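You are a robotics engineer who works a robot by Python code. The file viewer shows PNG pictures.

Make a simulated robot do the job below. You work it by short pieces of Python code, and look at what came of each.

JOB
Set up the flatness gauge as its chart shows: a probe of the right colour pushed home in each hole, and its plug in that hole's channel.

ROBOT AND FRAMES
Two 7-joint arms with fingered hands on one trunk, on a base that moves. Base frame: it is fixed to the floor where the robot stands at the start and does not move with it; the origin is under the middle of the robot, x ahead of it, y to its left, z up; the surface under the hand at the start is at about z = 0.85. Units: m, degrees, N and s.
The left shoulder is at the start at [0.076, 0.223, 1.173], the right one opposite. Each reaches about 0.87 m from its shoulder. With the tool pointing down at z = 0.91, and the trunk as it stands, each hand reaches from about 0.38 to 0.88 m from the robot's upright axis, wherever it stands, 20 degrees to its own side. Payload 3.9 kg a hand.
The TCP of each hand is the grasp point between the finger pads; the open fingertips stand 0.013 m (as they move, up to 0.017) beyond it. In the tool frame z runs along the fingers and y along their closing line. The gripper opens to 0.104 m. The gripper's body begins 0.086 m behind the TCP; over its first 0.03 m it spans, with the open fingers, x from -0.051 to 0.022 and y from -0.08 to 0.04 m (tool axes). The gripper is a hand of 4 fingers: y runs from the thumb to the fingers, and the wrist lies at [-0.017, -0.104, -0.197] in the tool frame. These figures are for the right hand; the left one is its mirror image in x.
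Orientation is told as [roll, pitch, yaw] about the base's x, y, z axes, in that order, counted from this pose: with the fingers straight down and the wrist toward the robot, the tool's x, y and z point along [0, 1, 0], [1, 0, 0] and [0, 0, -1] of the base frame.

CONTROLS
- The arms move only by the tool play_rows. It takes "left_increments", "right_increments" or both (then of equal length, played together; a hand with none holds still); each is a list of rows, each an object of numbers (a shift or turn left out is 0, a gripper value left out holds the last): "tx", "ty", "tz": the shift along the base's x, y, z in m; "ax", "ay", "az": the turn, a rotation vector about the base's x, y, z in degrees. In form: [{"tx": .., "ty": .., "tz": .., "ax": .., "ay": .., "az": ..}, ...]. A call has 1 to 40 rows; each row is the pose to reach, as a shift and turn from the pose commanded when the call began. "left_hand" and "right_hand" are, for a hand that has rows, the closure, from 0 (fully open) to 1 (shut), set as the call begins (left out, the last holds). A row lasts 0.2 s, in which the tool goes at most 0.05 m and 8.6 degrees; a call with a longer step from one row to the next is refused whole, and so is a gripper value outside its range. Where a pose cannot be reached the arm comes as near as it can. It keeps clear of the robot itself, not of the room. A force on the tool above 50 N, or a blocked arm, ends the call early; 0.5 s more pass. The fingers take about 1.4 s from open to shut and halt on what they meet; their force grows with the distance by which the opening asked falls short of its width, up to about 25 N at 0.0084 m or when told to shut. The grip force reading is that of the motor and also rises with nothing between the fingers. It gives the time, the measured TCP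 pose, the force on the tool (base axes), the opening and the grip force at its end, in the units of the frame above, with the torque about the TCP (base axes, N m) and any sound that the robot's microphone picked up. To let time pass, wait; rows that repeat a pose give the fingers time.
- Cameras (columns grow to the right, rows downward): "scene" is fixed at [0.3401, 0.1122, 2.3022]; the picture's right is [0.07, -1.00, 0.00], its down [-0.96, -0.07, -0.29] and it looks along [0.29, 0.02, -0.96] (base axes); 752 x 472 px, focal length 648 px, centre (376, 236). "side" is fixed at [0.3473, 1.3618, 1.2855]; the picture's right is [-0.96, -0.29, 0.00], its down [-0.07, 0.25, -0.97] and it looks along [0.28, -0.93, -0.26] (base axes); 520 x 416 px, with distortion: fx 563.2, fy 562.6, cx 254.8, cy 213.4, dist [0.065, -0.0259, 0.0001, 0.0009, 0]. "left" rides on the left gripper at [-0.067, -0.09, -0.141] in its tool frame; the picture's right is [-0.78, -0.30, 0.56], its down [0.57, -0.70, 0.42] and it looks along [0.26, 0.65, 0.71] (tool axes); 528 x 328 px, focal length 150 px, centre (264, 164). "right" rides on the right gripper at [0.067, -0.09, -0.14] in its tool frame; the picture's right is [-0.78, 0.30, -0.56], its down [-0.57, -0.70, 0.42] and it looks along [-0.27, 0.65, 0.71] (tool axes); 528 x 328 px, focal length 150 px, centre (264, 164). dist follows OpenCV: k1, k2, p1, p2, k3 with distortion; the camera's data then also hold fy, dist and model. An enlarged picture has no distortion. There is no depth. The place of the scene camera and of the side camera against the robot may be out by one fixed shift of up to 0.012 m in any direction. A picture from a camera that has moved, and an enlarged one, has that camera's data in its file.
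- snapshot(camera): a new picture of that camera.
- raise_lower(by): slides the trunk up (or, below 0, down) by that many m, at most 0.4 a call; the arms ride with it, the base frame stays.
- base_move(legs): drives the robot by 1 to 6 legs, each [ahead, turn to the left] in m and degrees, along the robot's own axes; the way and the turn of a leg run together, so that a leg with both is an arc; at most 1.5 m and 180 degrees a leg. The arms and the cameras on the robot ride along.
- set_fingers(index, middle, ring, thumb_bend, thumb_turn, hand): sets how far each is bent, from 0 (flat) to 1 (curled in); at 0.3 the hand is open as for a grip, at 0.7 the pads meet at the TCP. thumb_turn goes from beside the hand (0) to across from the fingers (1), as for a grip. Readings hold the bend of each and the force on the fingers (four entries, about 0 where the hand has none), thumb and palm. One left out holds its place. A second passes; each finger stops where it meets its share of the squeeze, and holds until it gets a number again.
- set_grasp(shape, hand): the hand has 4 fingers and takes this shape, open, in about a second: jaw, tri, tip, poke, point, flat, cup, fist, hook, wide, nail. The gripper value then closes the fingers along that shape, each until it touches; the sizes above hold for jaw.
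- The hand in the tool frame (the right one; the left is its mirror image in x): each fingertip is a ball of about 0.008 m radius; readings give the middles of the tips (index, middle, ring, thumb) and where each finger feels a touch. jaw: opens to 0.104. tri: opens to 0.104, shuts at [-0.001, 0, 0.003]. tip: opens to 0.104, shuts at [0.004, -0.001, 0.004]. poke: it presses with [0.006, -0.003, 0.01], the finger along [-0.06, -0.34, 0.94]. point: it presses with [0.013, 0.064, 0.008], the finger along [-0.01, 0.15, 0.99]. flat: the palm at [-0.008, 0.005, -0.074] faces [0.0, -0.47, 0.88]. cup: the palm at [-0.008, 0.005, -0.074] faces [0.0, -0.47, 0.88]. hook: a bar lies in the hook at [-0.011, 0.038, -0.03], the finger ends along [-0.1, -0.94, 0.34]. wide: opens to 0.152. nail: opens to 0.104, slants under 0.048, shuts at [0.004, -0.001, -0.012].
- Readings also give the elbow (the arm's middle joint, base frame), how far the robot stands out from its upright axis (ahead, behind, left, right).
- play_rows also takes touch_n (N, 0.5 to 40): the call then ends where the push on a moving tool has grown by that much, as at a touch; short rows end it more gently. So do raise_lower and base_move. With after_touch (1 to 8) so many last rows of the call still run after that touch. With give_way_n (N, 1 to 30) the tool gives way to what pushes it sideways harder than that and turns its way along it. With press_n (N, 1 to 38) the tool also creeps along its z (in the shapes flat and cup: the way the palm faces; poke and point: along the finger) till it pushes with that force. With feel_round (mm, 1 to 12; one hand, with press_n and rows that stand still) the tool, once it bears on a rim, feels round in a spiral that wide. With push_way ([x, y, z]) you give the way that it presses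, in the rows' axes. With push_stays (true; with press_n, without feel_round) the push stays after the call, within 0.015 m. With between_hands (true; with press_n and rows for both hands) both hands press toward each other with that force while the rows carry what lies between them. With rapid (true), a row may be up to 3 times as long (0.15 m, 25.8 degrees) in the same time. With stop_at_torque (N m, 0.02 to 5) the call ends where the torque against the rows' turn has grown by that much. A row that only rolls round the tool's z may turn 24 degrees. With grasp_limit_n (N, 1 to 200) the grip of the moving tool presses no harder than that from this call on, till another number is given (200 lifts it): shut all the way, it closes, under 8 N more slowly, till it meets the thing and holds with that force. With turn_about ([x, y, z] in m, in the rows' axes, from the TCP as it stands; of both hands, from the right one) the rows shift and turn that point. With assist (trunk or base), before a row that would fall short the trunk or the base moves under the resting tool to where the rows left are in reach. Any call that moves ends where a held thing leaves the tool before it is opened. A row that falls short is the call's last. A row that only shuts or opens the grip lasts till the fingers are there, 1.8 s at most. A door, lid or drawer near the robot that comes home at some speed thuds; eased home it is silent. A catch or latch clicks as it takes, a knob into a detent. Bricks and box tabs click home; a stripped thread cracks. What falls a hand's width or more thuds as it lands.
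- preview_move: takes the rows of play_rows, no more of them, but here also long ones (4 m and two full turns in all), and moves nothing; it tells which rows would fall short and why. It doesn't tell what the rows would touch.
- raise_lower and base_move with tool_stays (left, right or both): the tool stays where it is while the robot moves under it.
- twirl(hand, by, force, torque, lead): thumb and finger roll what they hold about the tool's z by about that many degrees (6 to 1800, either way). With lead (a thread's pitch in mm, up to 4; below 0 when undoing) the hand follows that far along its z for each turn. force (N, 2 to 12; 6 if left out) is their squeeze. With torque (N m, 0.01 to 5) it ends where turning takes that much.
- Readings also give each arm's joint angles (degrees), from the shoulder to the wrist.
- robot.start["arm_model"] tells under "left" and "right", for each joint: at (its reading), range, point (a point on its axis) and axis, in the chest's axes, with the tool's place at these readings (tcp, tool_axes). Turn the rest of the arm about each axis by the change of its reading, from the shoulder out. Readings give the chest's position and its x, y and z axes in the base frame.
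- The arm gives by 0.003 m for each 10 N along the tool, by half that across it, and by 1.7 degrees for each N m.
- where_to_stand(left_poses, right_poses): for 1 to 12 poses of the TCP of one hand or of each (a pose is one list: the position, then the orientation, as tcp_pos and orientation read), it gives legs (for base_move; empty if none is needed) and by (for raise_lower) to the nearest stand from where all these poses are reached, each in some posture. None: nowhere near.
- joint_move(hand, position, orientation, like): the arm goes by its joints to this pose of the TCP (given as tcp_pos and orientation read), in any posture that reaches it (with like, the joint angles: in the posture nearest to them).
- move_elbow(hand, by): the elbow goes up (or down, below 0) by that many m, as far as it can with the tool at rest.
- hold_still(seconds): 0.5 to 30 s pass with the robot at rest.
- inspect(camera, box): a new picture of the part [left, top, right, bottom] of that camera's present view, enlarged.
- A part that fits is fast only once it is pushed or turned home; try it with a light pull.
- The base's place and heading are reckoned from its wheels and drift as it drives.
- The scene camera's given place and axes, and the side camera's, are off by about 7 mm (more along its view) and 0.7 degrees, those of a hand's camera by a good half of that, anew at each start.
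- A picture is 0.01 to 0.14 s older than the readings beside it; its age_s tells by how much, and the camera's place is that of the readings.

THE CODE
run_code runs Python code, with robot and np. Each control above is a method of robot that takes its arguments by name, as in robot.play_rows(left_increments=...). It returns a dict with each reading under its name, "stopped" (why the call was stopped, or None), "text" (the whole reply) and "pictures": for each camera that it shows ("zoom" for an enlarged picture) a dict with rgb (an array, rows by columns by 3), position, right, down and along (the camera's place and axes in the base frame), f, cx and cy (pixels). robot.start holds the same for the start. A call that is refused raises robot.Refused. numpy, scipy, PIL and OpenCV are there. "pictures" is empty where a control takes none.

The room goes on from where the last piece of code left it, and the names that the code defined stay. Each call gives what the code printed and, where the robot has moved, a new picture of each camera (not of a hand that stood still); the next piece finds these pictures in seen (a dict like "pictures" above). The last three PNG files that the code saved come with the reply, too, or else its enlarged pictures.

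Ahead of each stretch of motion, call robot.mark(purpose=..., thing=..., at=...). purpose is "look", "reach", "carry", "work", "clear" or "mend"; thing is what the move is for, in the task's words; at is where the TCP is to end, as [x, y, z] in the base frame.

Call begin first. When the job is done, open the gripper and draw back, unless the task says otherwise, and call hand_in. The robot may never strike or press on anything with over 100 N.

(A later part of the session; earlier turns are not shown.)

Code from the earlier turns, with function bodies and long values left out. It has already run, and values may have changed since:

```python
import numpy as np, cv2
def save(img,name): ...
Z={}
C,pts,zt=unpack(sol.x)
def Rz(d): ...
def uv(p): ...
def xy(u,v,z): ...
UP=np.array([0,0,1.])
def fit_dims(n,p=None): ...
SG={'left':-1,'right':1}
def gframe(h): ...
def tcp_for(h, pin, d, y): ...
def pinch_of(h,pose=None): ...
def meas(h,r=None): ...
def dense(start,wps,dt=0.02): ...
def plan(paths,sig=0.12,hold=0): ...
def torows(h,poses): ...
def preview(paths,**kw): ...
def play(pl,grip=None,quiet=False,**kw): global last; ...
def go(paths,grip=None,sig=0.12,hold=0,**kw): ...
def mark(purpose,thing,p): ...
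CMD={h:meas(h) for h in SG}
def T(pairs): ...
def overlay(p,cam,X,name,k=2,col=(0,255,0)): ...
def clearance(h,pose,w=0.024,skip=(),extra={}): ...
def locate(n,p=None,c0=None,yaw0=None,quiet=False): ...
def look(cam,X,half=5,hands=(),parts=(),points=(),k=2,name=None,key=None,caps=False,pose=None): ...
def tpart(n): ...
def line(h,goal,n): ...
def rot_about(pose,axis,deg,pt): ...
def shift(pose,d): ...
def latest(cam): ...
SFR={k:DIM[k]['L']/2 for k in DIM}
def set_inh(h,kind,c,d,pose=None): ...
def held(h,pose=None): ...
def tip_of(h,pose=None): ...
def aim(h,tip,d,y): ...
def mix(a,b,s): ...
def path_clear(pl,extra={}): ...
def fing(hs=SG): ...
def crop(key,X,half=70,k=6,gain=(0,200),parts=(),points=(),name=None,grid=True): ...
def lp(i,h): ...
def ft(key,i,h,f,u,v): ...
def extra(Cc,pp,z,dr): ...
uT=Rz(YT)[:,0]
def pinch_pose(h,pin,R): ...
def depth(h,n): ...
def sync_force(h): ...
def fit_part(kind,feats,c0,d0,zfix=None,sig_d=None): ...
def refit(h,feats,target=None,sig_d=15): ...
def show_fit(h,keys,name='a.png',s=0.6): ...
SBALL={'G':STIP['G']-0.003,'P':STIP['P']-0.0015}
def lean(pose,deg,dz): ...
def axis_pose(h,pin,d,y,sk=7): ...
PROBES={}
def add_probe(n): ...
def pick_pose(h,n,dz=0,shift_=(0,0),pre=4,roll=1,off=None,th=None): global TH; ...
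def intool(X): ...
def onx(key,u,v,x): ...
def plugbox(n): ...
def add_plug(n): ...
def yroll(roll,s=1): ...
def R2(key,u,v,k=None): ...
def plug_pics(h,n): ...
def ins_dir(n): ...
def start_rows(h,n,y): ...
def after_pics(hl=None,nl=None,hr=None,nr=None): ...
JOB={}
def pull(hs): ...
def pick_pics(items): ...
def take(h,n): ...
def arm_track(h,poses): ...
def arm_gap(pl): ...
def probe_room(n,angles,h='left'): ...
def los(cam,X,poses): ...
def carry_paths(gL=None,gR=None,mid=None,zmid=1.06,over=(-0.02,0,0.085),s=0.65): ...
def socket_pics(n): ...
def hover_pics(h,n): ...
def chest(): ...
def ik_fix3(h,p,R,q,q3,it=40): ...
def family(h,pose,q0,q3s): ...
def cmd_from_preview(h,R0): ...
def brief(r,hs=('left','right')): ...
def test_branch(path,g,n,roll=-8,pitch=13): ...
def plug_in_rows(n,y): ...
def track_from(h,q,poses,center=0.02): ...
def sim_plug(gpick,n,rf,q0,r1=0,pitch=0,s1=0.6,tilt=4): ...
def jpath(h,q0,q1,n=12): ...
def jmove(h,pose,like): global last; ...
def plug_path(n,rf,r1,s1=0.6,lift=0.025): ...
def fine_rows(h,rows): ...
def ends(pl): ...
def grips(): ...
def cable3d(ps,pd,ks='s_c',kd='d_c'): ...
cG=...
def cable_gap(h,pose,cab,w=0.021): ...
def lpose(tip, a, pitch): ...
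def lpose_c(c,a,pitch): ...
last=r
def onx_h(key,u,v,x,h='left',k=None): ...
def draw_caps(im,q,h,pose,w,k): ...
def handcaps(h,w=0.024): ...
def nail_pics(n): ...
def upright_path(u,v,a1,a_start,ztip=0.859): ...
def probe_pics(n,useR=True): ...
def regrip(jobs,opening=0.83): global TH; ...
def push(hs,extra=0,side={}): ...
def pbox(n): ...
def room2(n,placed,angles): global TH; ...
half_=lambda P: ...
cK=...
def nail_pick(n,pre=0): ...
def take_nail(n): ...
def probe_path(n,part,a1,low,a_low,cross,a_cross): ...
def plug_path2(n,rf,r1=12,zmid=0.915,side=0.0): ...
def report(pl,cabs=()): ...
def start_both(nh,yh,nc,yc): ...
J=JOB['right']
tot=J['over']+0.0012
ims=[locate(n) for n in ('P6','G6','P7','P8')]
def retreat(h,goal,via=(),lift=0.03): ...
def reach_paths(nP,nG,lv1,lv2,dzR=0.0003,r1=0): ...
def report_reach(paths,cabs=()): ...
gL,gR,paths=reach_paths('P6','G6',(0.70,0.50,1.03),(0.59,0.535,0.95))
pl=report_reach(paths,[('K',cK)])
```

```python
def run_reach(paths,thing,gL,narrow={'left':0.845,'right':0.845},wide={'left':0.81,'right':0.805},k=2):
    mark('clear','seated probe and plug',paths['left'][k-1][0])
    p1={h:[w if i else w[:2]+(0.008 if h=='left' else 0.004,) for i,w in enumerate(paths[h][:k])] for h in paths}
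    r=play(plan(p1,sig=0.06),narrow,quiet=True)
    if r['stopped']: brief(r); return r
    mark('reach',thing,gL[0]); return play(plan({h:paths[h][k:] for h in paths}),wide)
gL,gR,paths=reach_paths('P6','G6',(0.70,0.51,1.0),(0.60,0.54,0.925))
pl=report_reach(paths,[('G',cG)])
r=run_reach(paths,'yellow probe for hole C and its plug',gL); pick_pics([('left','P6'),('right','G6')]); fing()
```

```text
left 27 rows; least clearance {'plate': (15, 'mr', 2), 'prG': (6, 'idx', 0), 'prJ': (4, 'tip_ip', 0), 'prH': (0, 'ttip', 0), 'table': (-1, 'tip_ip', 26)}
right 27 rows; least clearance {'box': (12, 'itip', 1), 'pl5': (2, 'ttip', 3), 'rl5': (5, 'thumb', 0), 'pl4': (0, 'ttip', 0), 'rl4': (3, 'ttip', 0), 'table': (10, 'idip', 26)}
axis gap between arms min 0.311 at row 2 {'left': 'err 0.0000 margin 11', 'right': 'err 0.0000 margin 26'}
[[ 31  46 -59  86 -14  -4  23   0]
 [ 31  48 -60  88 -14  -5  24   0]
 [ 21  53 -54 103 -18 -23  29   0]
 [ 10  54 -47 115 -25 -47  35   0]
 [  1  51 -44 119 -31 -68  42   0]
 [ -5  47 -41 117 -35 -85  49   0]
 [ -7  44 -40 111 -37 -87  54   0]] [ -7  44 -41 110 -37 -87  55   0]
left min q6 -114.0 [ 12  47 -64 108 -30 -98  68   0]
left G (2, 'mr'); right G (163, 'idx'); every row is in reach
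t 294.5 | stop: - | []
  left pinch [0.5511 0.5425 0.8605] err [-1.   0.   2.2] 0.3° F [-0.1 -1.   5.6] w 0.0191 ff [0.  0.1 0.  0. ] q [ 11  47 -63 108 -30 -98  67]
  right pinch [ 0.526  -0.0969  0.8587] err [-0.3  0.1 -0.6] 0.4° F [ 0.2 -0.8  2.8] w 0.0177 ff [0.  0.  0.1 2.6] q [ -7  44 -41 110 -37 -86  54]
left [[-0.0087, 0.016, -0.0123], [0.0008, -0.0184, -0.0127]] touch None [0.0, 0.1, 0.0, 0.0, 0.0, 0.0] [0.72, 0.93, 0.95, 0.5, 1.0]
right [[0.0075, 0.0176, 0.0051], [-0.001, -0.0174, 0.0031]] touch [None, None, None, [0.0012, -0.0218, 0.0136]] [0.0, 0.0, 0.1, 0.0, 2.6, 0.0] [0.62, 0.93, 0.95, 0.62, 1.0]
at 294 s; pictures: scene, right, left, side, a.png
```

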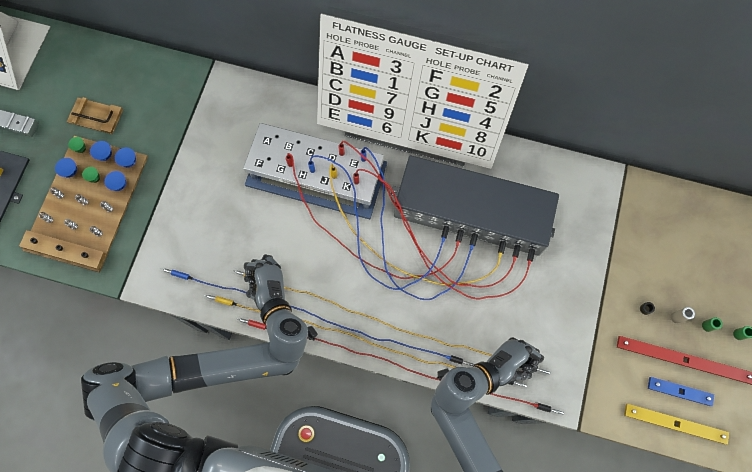

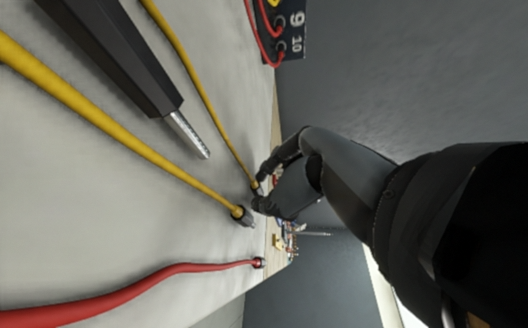

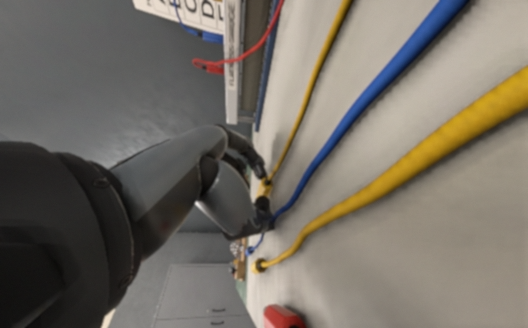

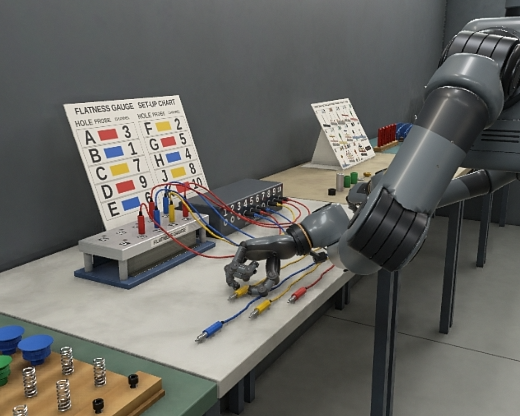

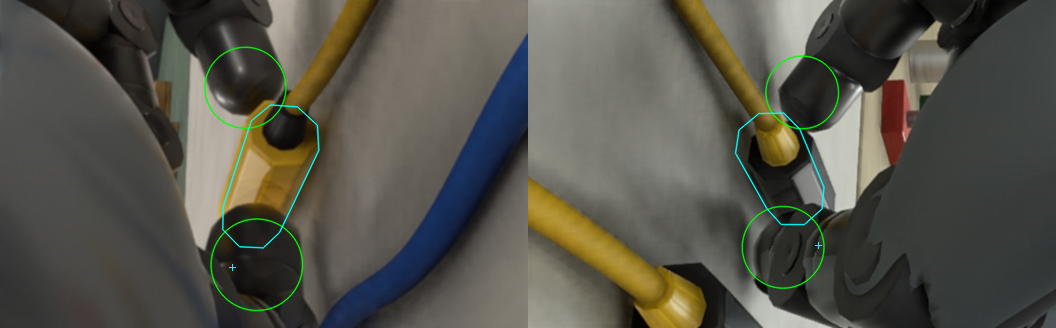

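```python
F=np.array(last['left_wrist_force']); M=np.array(last['left_wrist_torque']); print(uv(F),uv(M),'lever uv',-uv(M)[1]/F[2],uv(M)[0]/F[2])
p,R=meas('left'); cam=p+R@np.array([-0.067,-0.09,-0.141]); print('camera',uv(cam),uv(cam-p))
save(look('side',[cam],5,points=[cam,np.r_[cam[:2],0.85]],k=2),'a.png'); save(look('scene',[cam],6,points=[cam],k=1),'b.png')
```

```text
[-0.072  -1.0415  5.6   ] [-0.0822  0.2275  0.01  ] lever uv -0.040619358700316965 -0.01467996499465761
camera [0.4714 0.3953 0.8837] [-0.0799 -0.1589  0.0288]
at 294 s; pictures: a.png, b.png
```

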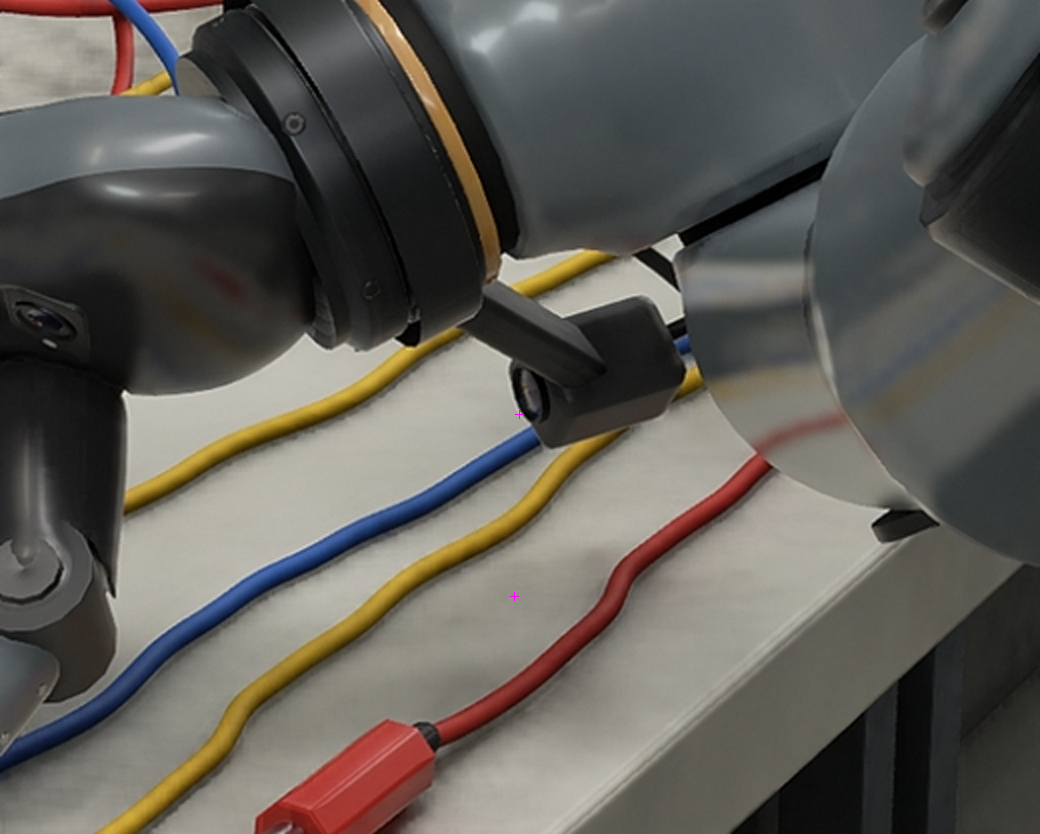

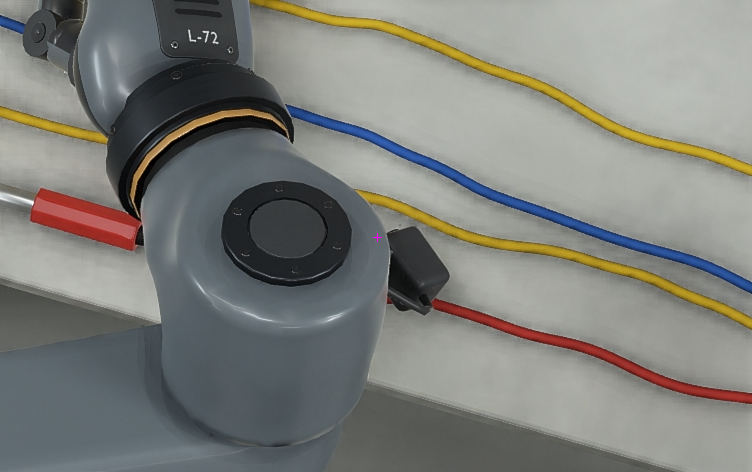

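```python
r=play({h:[CMD[h]]*4 for h in SG},{h:1.0 for h in SG},grasp_limit_n=9)
take_nail('P6'); take('right','G6'); pick_pics([('left','P6'),('right','G6')]); grips()
o=pinch_of('left',meas('left'))[0]; look('side',[o],5,key='d_p'); save(crop('d_p',o+UP*0.004,130,3,(5,200)),'b.png')
z=robot.inspect(camera='scene',box=[270,130,430,300])['pictures']['zoom']; z['cam']='s'; Z['s_c']=z; save(z['rgb'],'c.png')
```

```text
t 296.6 | stop: - | []
  left pinch [0.5521 0.5429 0.8602] err [0.1 0.5 1.9] 0.3° F [-1.3  0.2  4.3] w 0.0071 ff [8.3 0.1 0.1 7.6] q [ 11  47 -64 108 -31 -98  68]
  right pinch [ 0.5262 -0.0965  0.8585] err [-0.1  0.5 -0.8] 0.3° F [0.2 1.  1.8] w 0.0093 ff [10.   0.   0.1  7.4] q [ -7  44 -41 110 -38 -86  54]
left in hand: c [ 8. -1.  2.] d(deg y,n) [ 0. -0.]
right in hand: c [ 3.   0.2 -3. ] d(deg y,n) [3.5 0.1]
left w 0.0071 [8.3 7.6] contacts d,y,n [5.  3.2 2.6] [  2.7 -10.    2.9]
right w 0.0093 [10.   7.4] contacts d,y,n [ 0.1  7.4 -3.6] [ 0.3 -7.6  0.8]
at 297 s; pictures: scene, right, left, side, a.png, b.png, c.png
```

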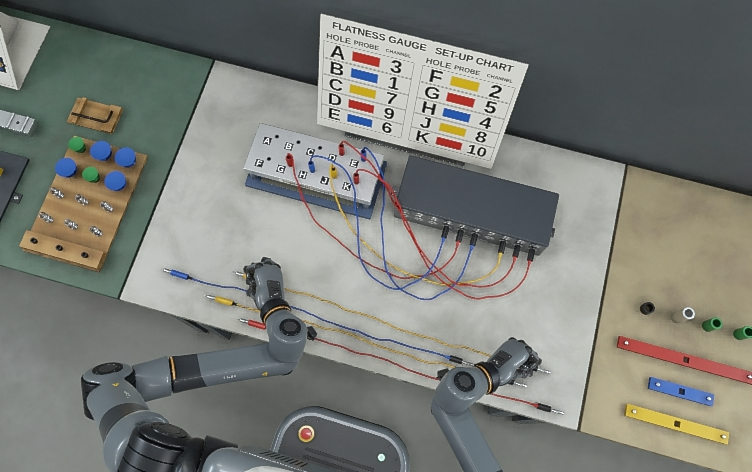

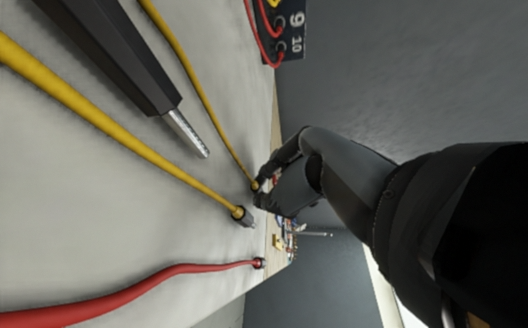

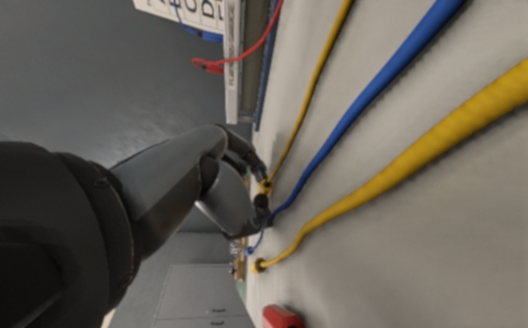

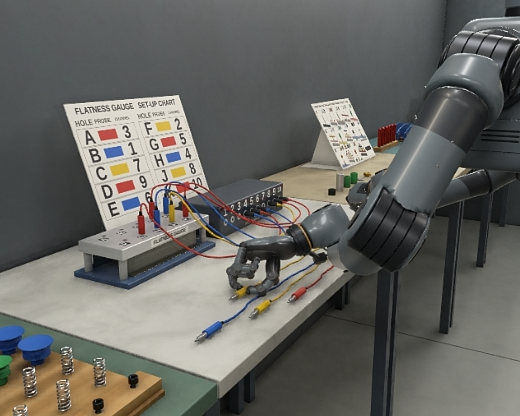

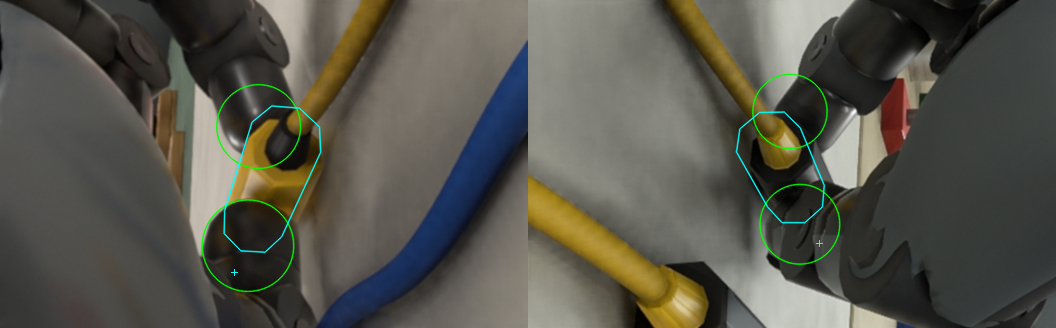

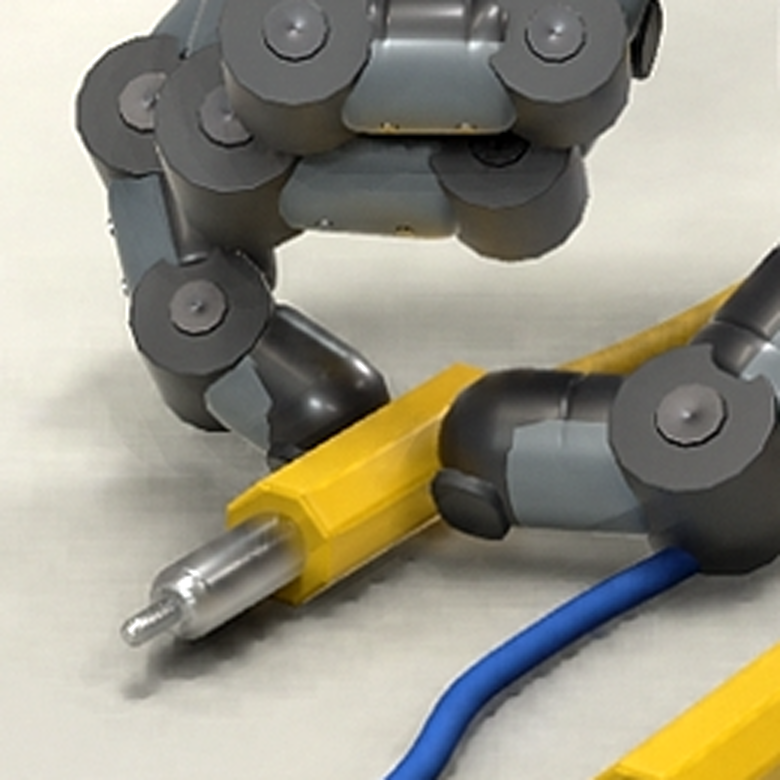

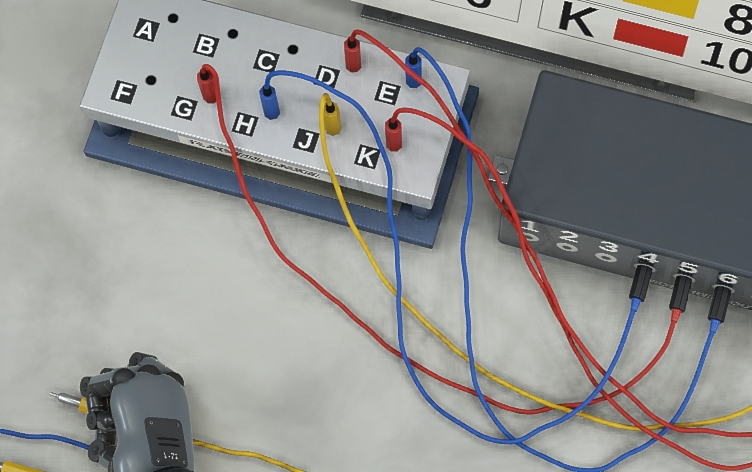

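```python
z=robot.inspect(camera='side',box=[125,165,275,285])['pictures']['zoom']; z['cam']='d'; Z['d_c']=z
yC=Rz(14)@uT; y7=yroll(-10)
gL,pL=probe_path('C','P6',14,(0.65,0.50),30,(0.785,0.49),35); gR,pR=plug_path2('7',-10,r1=12)
paths={'left':pL,'right':pR}; pl=plan(paths); report(pl,[('K',cK)])
for cam in ('side','scene'):
    print(cam,[los(cam,X,{'left':gL,'right':gR}) for X in (pts['7']-uT*0.01,pts['C']+UP*0.01,pts['C']+UP*0.075)])
s1={'left':pL[:5],'right':pR[:3]}; pl1=plan(s1); report(pl1)
```

```text
left 34 rows; least clearance {'table': (0, 'tip_ip', 0), 'tip-table': (8, '', 0), 'tip-plate': (8, '', 33), 'chart': (19, 'idx', 32), 'prH': (18, 'tip_ip', 32)}
right 34 rows; least clearance {'table': (11, 'idip', 0), 'tip-table': (7, '', 0), 'rl6': (8, 'itip', 32), 'rl8': (4, 'ttip', 32), 'tip-box': (8, '', 32)}
axis gap between arms min 0.353 at row 0 {'left': 'err 0.0000 margin 20', 'right': 'err 0.0000 margin 24'}
max distance between cable ends 0.593
right wrist [  7  62 -41 102 -18   1  28   0] [ 18  54 -46  84 -15  17  24   0] max q5 step 1
[[0.553, 0.599, 0.857], [0.561, 0.592, 0.866], [0.576, 0.576, 0.872], [0.594, 0.555, 0.876], [0.616, 0.53, 0.88], [0.643, 0.504, 0.885], [0.682, 0.496, 0.94], [0.734, 0.493, 0.997], [0.803, 0.488, 1.016], [0.863, 0.482, 1.003], [0.869, 0.481, 0.954], [0.869, 0.481, 0.938]]
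[[0.526, -0.143, 0.857], [0.526, -0.142, 0.88], [0.552, -0.125, 0.892], [0.584, -0.102, 0.898], [0.614, -0.077, 0.904], [0.643, -0.05, 0.91], [0.67, -0.023, 0.913], [0.694, 0.004, 0.912], [0.717, 0.031, 0.911], [0.738, 0.055, 0.909], [0.761, 0.056, 0.892], [0.77, 0.056, 0.89]]
dist [0.59, 0.59, 0.57, 0.54, 0.52, 0.5, 0.5, 0.5, 0.5, 0.5, 0.48, 0.48]
left K (180, 'tip_ip'); right K (60, 'idip'); 
side [{'left': (6, 'fore'), 'right': (24, 'itip')}, {'left': (27, 'mr'), 'right': (797, 'upper')}, {'left': (2, 'mr'), 'right': (781, 'upper')}]
scene [{'left': (400, 'cam'), 'right': (12, 'mr')}, {'left': (1, 'tip_ip'), 'right': (403, 'idx')}, {'left': (14, 'ttip'), 'right': (423, 'idx')}]
left 18 rows; least clearance {'table': (0, 'tip_ip', 0), 'tip-table': (8, '', 0)}
right 18 rows; least clearance {'table': (11, 'idip', 0), 'tip-table': (7, '', 0)}
axis gap between arms min 0.353 at row 0 {'left': 'err 0.0000 margin 20', 'right': 'err 0.0000 margin 24'}
max distance between cable ends 0.593
right wrist [  3  65 -43 120 -18 -44  30   0] [  3  65 -43 120 -18 -44  30   0] max q5 step 1
[[0.553, 0.599, 0.857], [0.561, 0.592, 0.866], [0.576, 0.576, 0.872], [0.594, 0.555, 0.876], [0.616, 0.53, 0.88], [0.643, 0.505, 0.884]]
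[[0.526, -0.143, 0.857], [0.527, -0.142, 0.882], [0.557, -0.121, 0.893], [0.59, -0.096, 0.899], [0.623, -0.069, 0.906], [0.653, -0.04, 0.912]]
dist [0.59, 0.59, 0.56, 0.54, 0.52, 0.5]
at 297 s; pictures: 774_zoom.png
```

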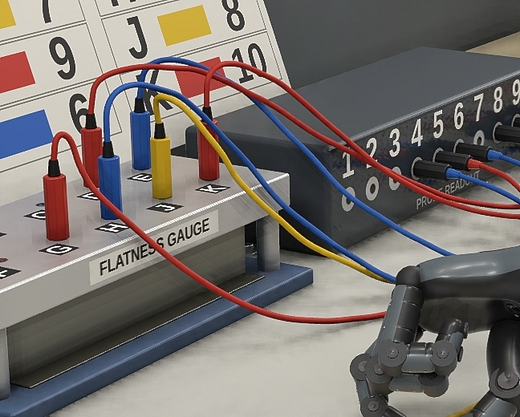

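```python
mark('carry','yellow probe to hole C and its plug to channel 7',gL[0])
r=play(pl1); grips()
im=look('left',[pinch_of('left')[0]],18,[],[held('left',meas('left'))],key='l_h',k=1,name='b.png'); Z['l_h']['k']=1
k,c,d,y=held('left'); look('side',[c],5,key='d_h'); save(crop('d_h',c+d*0.012,130,3,(5,220),parts=[held('left')],points=[c+d*SBALL['P']]),'a.png')
```

```text
t 300.6 | stop: - | []
  left pinch [0.6505 0.5006 0.9415] err [ 0.5  0.6 -0.7] 0.4° F [ 1.   0.1 -0.5] w 0.0066 ff [7.9 0.  0.  7.8] q [ -7  32 -18 120   7 -58  95]
  right pinch [ 0.6252 -0.0076  0.9163] err [ 0.4 -2.6 -1.8] 0.4° F [ 0.2  0.7 -0.7] w 0.0104 ff [3.  0.  0.1 2.8] q [  2  65 -43 120 -18 -43  30]
left w 0.0066 [7.9 7.8] contacts d,y,n [3.8 3.7 3.6] [ 3.2 -9.6  3.4]
right w 0.0104 [3.  2.8] contacts d,y,n [-1.7  6.  -1.6] [ 0.9 -8.1 -0.7]
at 301 s; pictures: scene, right, left, side, b.png, a.png
```

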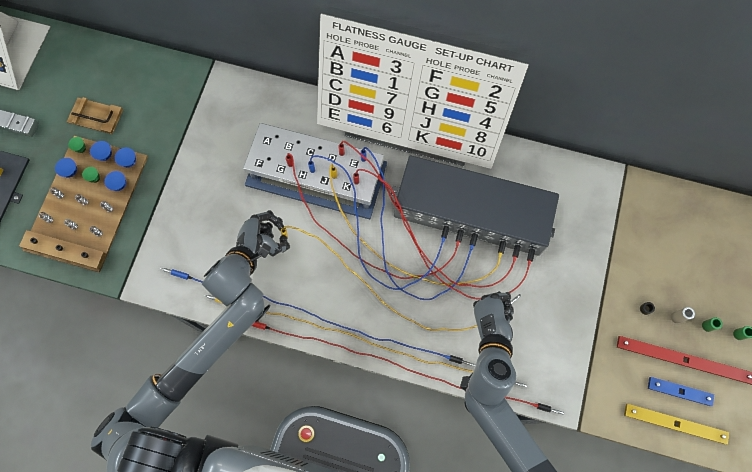

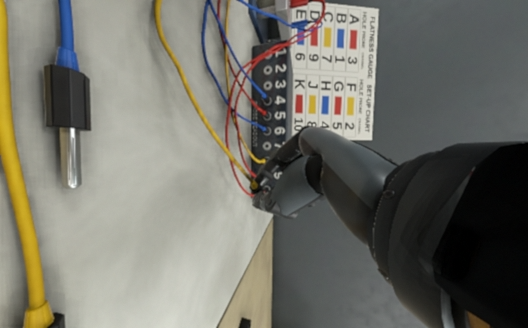

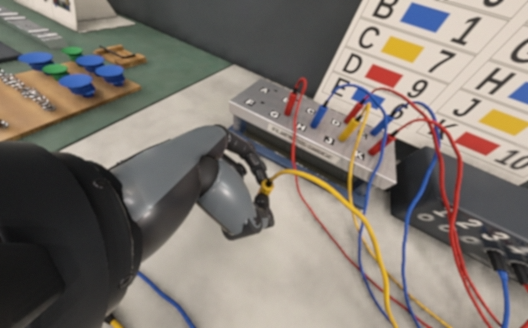

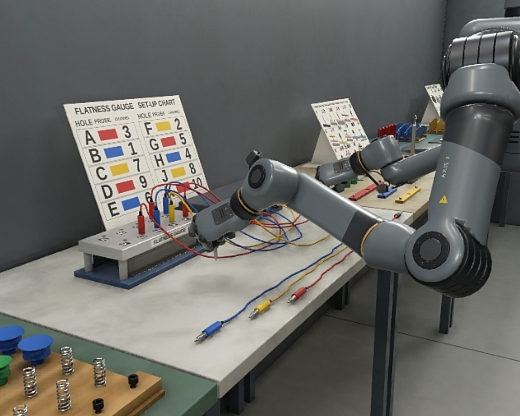

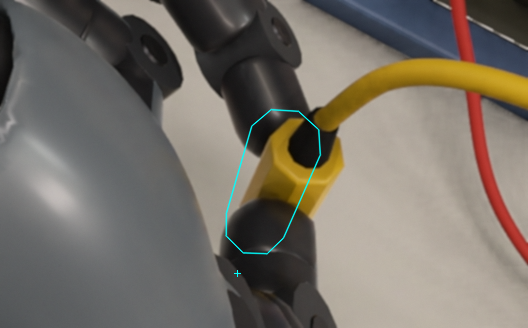

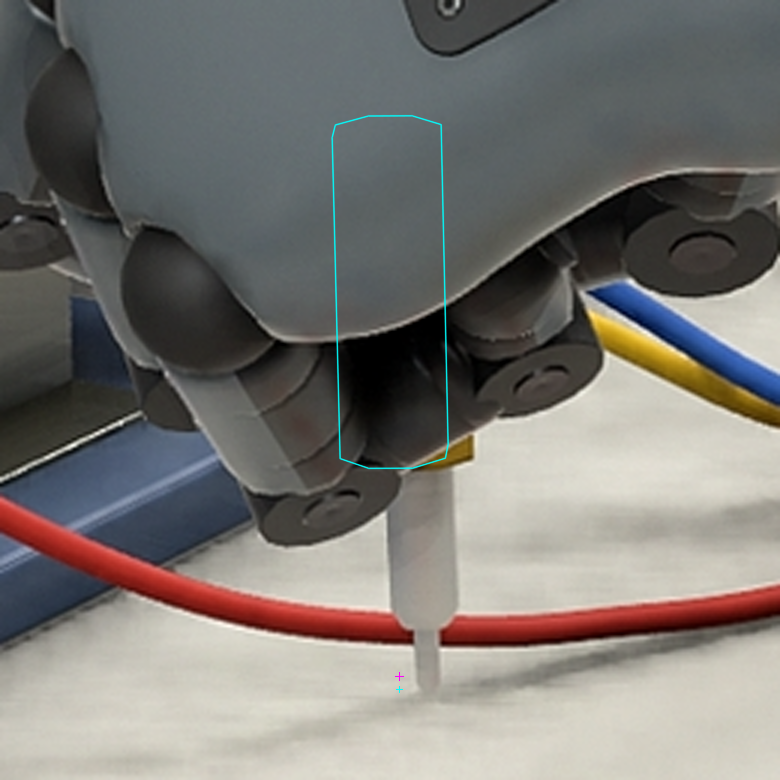

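```python
import inspect as _ins
pl=plan({'left':pL[5:],'right':pR[3:]})
report(pl,[('K',cK)])
print(len(pL),len(pR))
for p in pL: print(np.round(uv(p[0]),3), round(p[0][2],3))
for p in pR: print(np.round(uv(p[0]),3), round(p[0][2],3))
```

```text
left 19 rows; least clearance {'tip-plate': (8, '', 18), 'chart': (19, 'idx', 17), 'prH': (18, 'tip_ip', 17)}
right 19 rows; least clearance {'rl6': (8, 'itip', 17), 'rl8': (4, 'ttip', 17), 'tip-box': (8, '', 17)}
axis gap between arms min 0.457 at row 18 {'left': 'err 0.0000 margin 24', 'right': 'err 0.0000 margin 24'}
max distance between cable ends 0.502
right wrist [  7  62 -40 103 -17   0  27   0] [ 18  55 -46  84 -15  17  24   0] max q5 step 0
[[0.652, 0.498, 0.889], [0.688, 0.496, 0.951], [0.742, 0.493, 1.0], [0.809, 0.487, 1.016], [0.864, 0.481, 1.0], [0.869, 0.481, 0.953], [0.869, 0.481, 0.938]]
[[0.662, -0.031, 0.913], [0.682, -0.01, 0.912], [0.703, 0.014, 0.911], [0.723, 0.039, 0.911], [0.742, 0.056, 0.906], [0.762, 0.056, 0.892], [0.77, 0.056, 0.89]]
dist [0.49, 0.49, 0.5, 0.5, 0.5, 0.48, 0.48]
left K (180, 'tip_ip'); right K (60, 'idip'); 
11 6
[0.552 0.554 0.859] 0.859
[0.575 0.54  0.885] 0.885
[0.6   0.525 0.905] 0.905
[0.625 0.51  0.921] 0.921
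[0.652 0.495 0.931] 0.931
[0.71  0.492 1.03 ] 1.03
[0.788 0.487 1.064] 1.064
[0.867 0.478 1.053] 1.053
[0.87  0.478 1.023] 1.023
[0.87  0.478 0.995] 0.995
[0.87  0.478 0.983] 0.983
[ 0.526 -0.097  0.87 ] 0.87
[ 0.526 -0.097  0.895] 0.895
[ 0.625 -0.005  0.924] 0.924
[0.689 0.054 0.92 ] 0.92
[0.712 0.054 0.901] 0.901
[0.724 0.054 0.898] 0.898
at 301 s; pictures: none, as the robot has not moved
```

```python
mark('carry','yellow probe to hole C and its plug to channel 7',gL[0])
play(pl)
grips()
socket_pics('7')
```

```text
t 305.4 | stop: - | []
  left pinch [0.8696 0.4838 0.9939] err [ 0.2  0.4 -0.6] 0.5° F [ 0.3 -0.1  0.2] w 0.0065 ff [7.8 0.1 0.1 7.8] q [ 39  30 -20  71  40 -52  65]
  right pinch [0.725  0.0548 0.8914] err [ 0.8 -0.6 -1.2] 0.2° F [-0.5  0.4 -0.6] w 0.0104 ff [3.  0.  0.  2.8] q [ 18  54 -46  84 -16  18  24]
left w 0.0065 [7.8 7.8] contacts d,y,n [3.9 3.  2.5] [ 3.3 -9.6  3.5]
right w 0.0104 [3.  2.8] contacts d,y,n [-1.6  5.8 -1.2] [ 0.4 -7.6 -0.3]
at 305 s; pictures: scene, right, left, side, a.png, b.png, c.png
```

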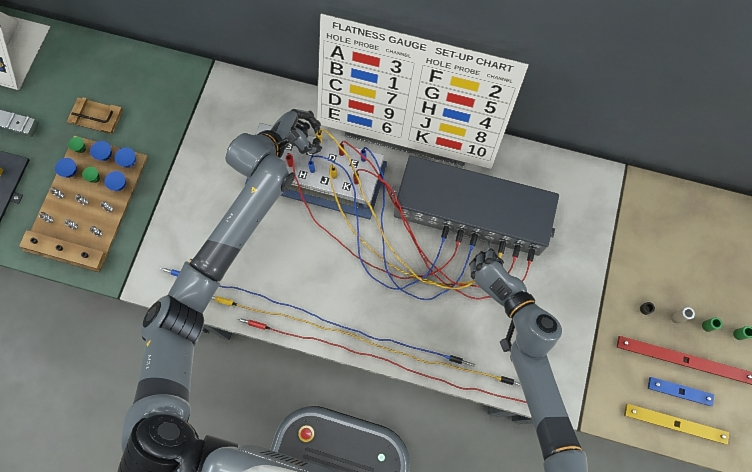

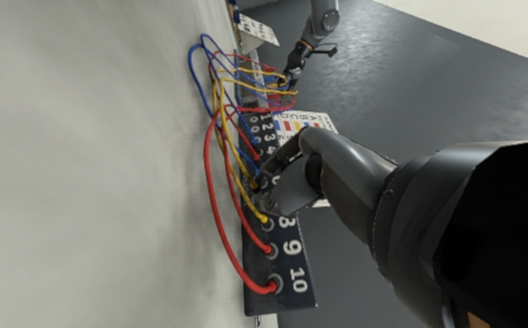

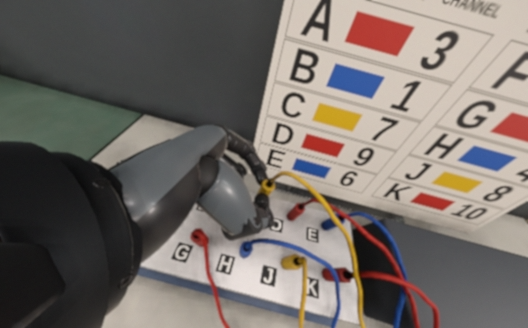

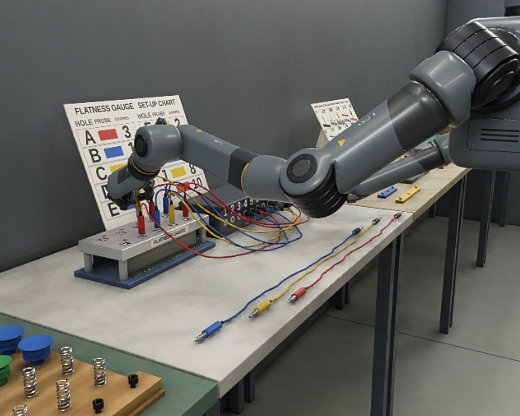

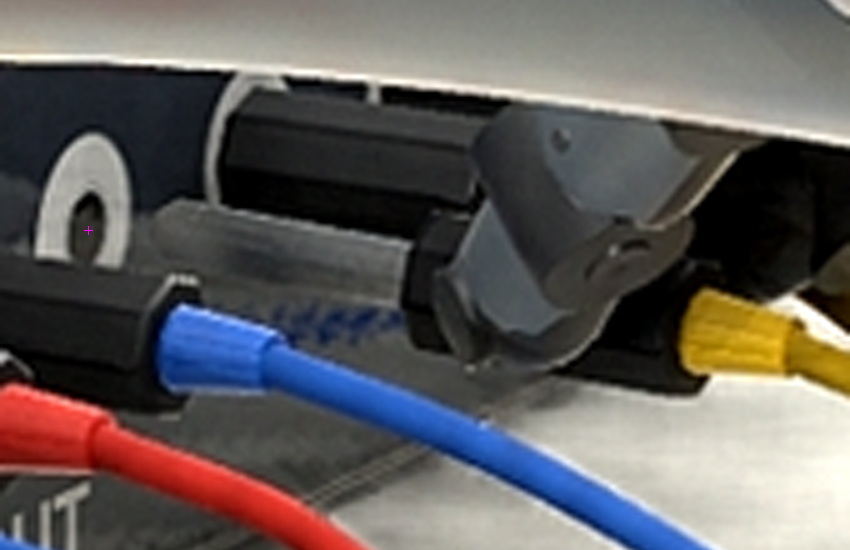

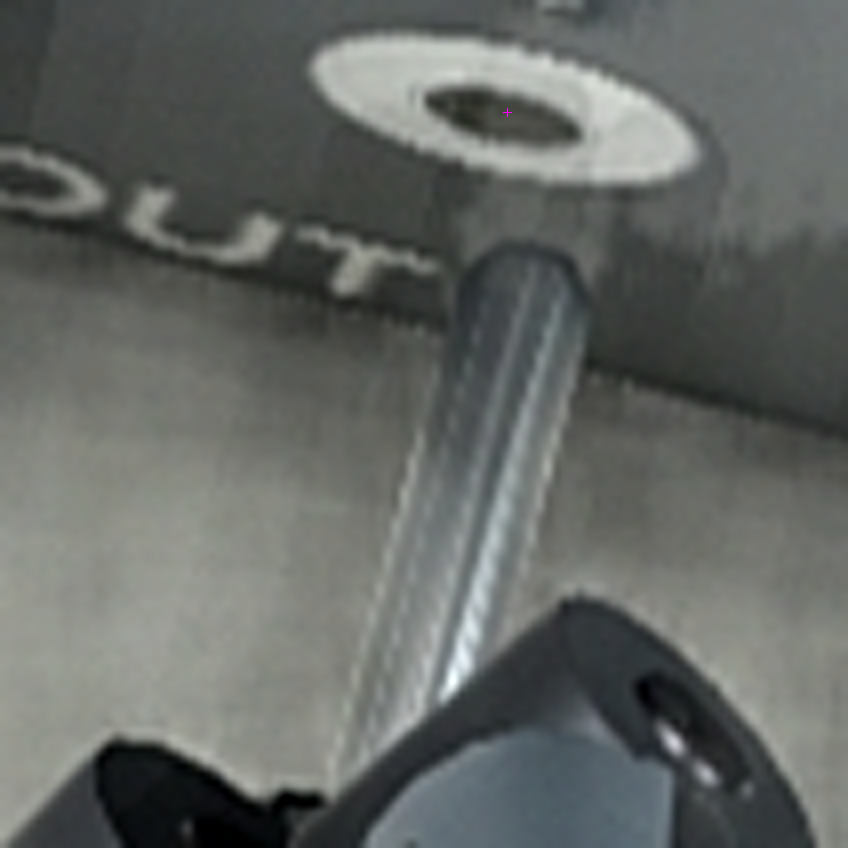

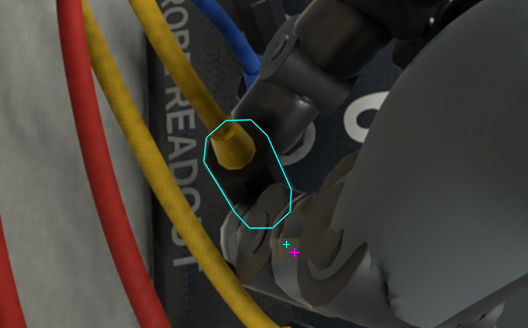

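```python
print(SBALL,SFR)
probe_pics('C')
```

```text
{'G': 0.03975, 'P': 0.04675} {'P': 0.01925, 'G': 0.01375}
left-camera rows start at 656
at 305 s; pictures: a.png, b.png, c.png
```

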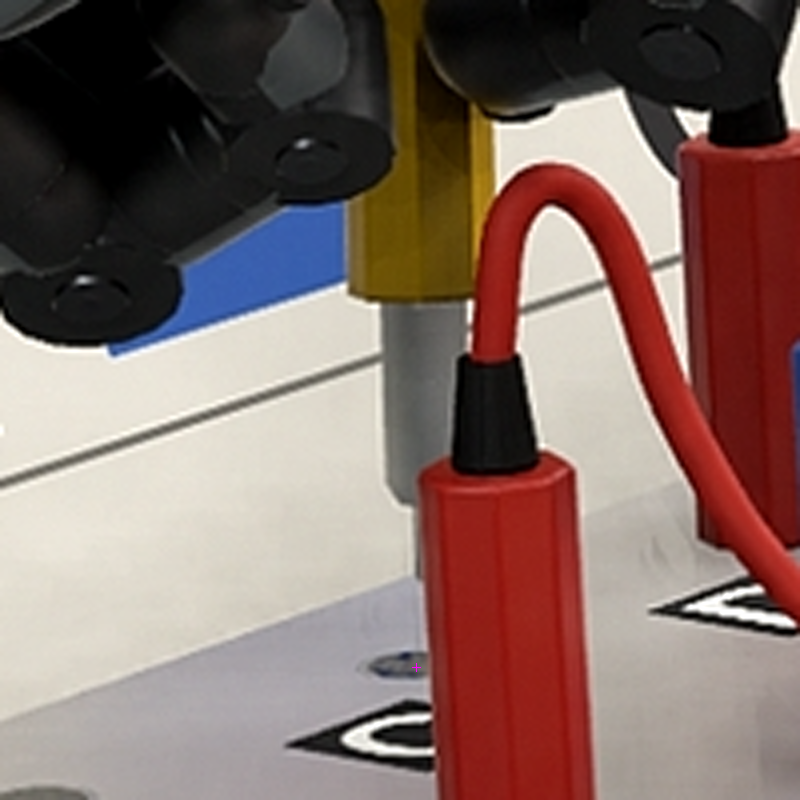

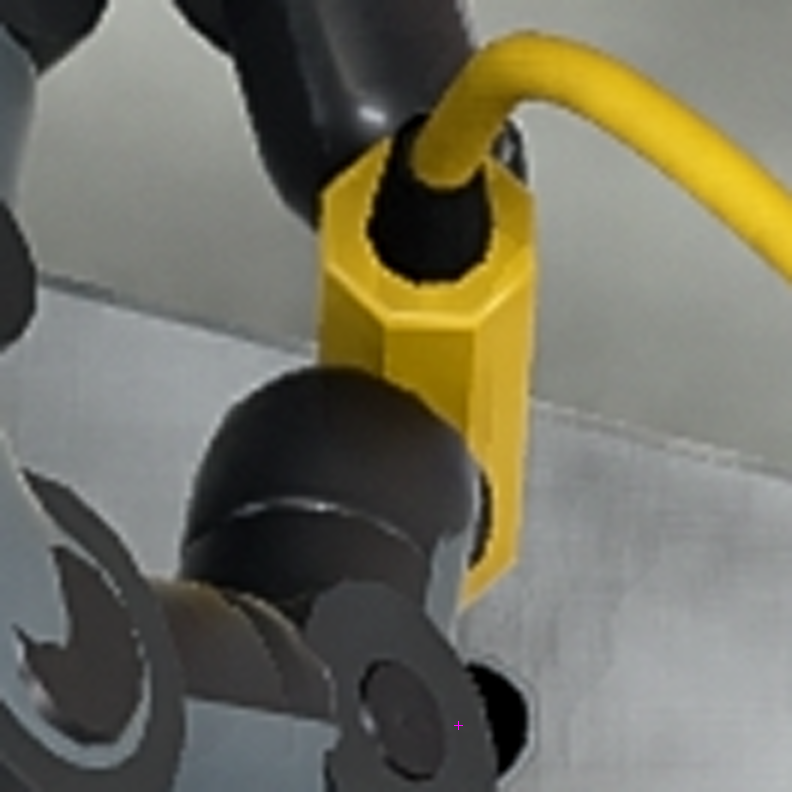

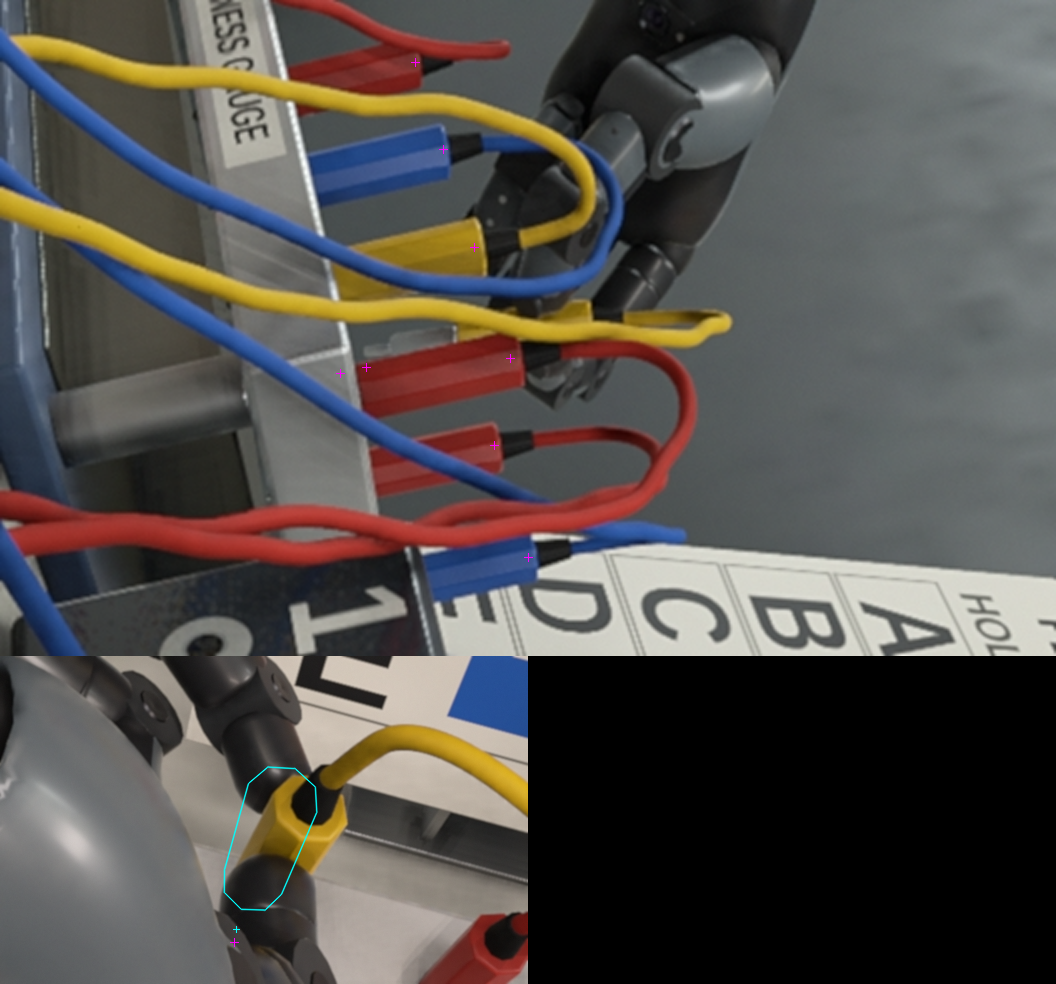

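```python
refit('right',[('s_kc',523,304,SBALL['G']),('s_kc',444,600,None),('d_kc',183,228,SBALL['G']),('d_kc',400,268,None),('d_kc',692,329,-SFR['G']),('r_k',236,150,-SFR['G'])],'7')
refit('left',[('d_hc',428,568,SBALL['P']),('d_hc',422,295,SFR['P']),('s_hc',428,229,-SFR['P']),('s_hc',415,540,None),('l_h',312,152,-SFR['P'])],'C')
probe_pics('C')
```

```text
res mm [0.1 0.1 0.4 0.2 0.3 1.3]
right in hand: c [ 5.  -1.8 -3.8] d(deg y,n) [3.  3.1]
dir uv [57.2 -1.   2.9] tip-target mm [-6.2 -2.7  1. ]
res mm [0.6 0.7 0.1 0.1 0.6]
left in hand: c [ 7.8 -3.1  4.4] d(deg y,n) [-1.3 -5.6]
dir uv [ -2.6   5.1 -57. ] tip-target mm [-3.6  1.4  8.4]
left-camera rows start at 656
at 305 s; pictures: a.png, b.png, c.png
```

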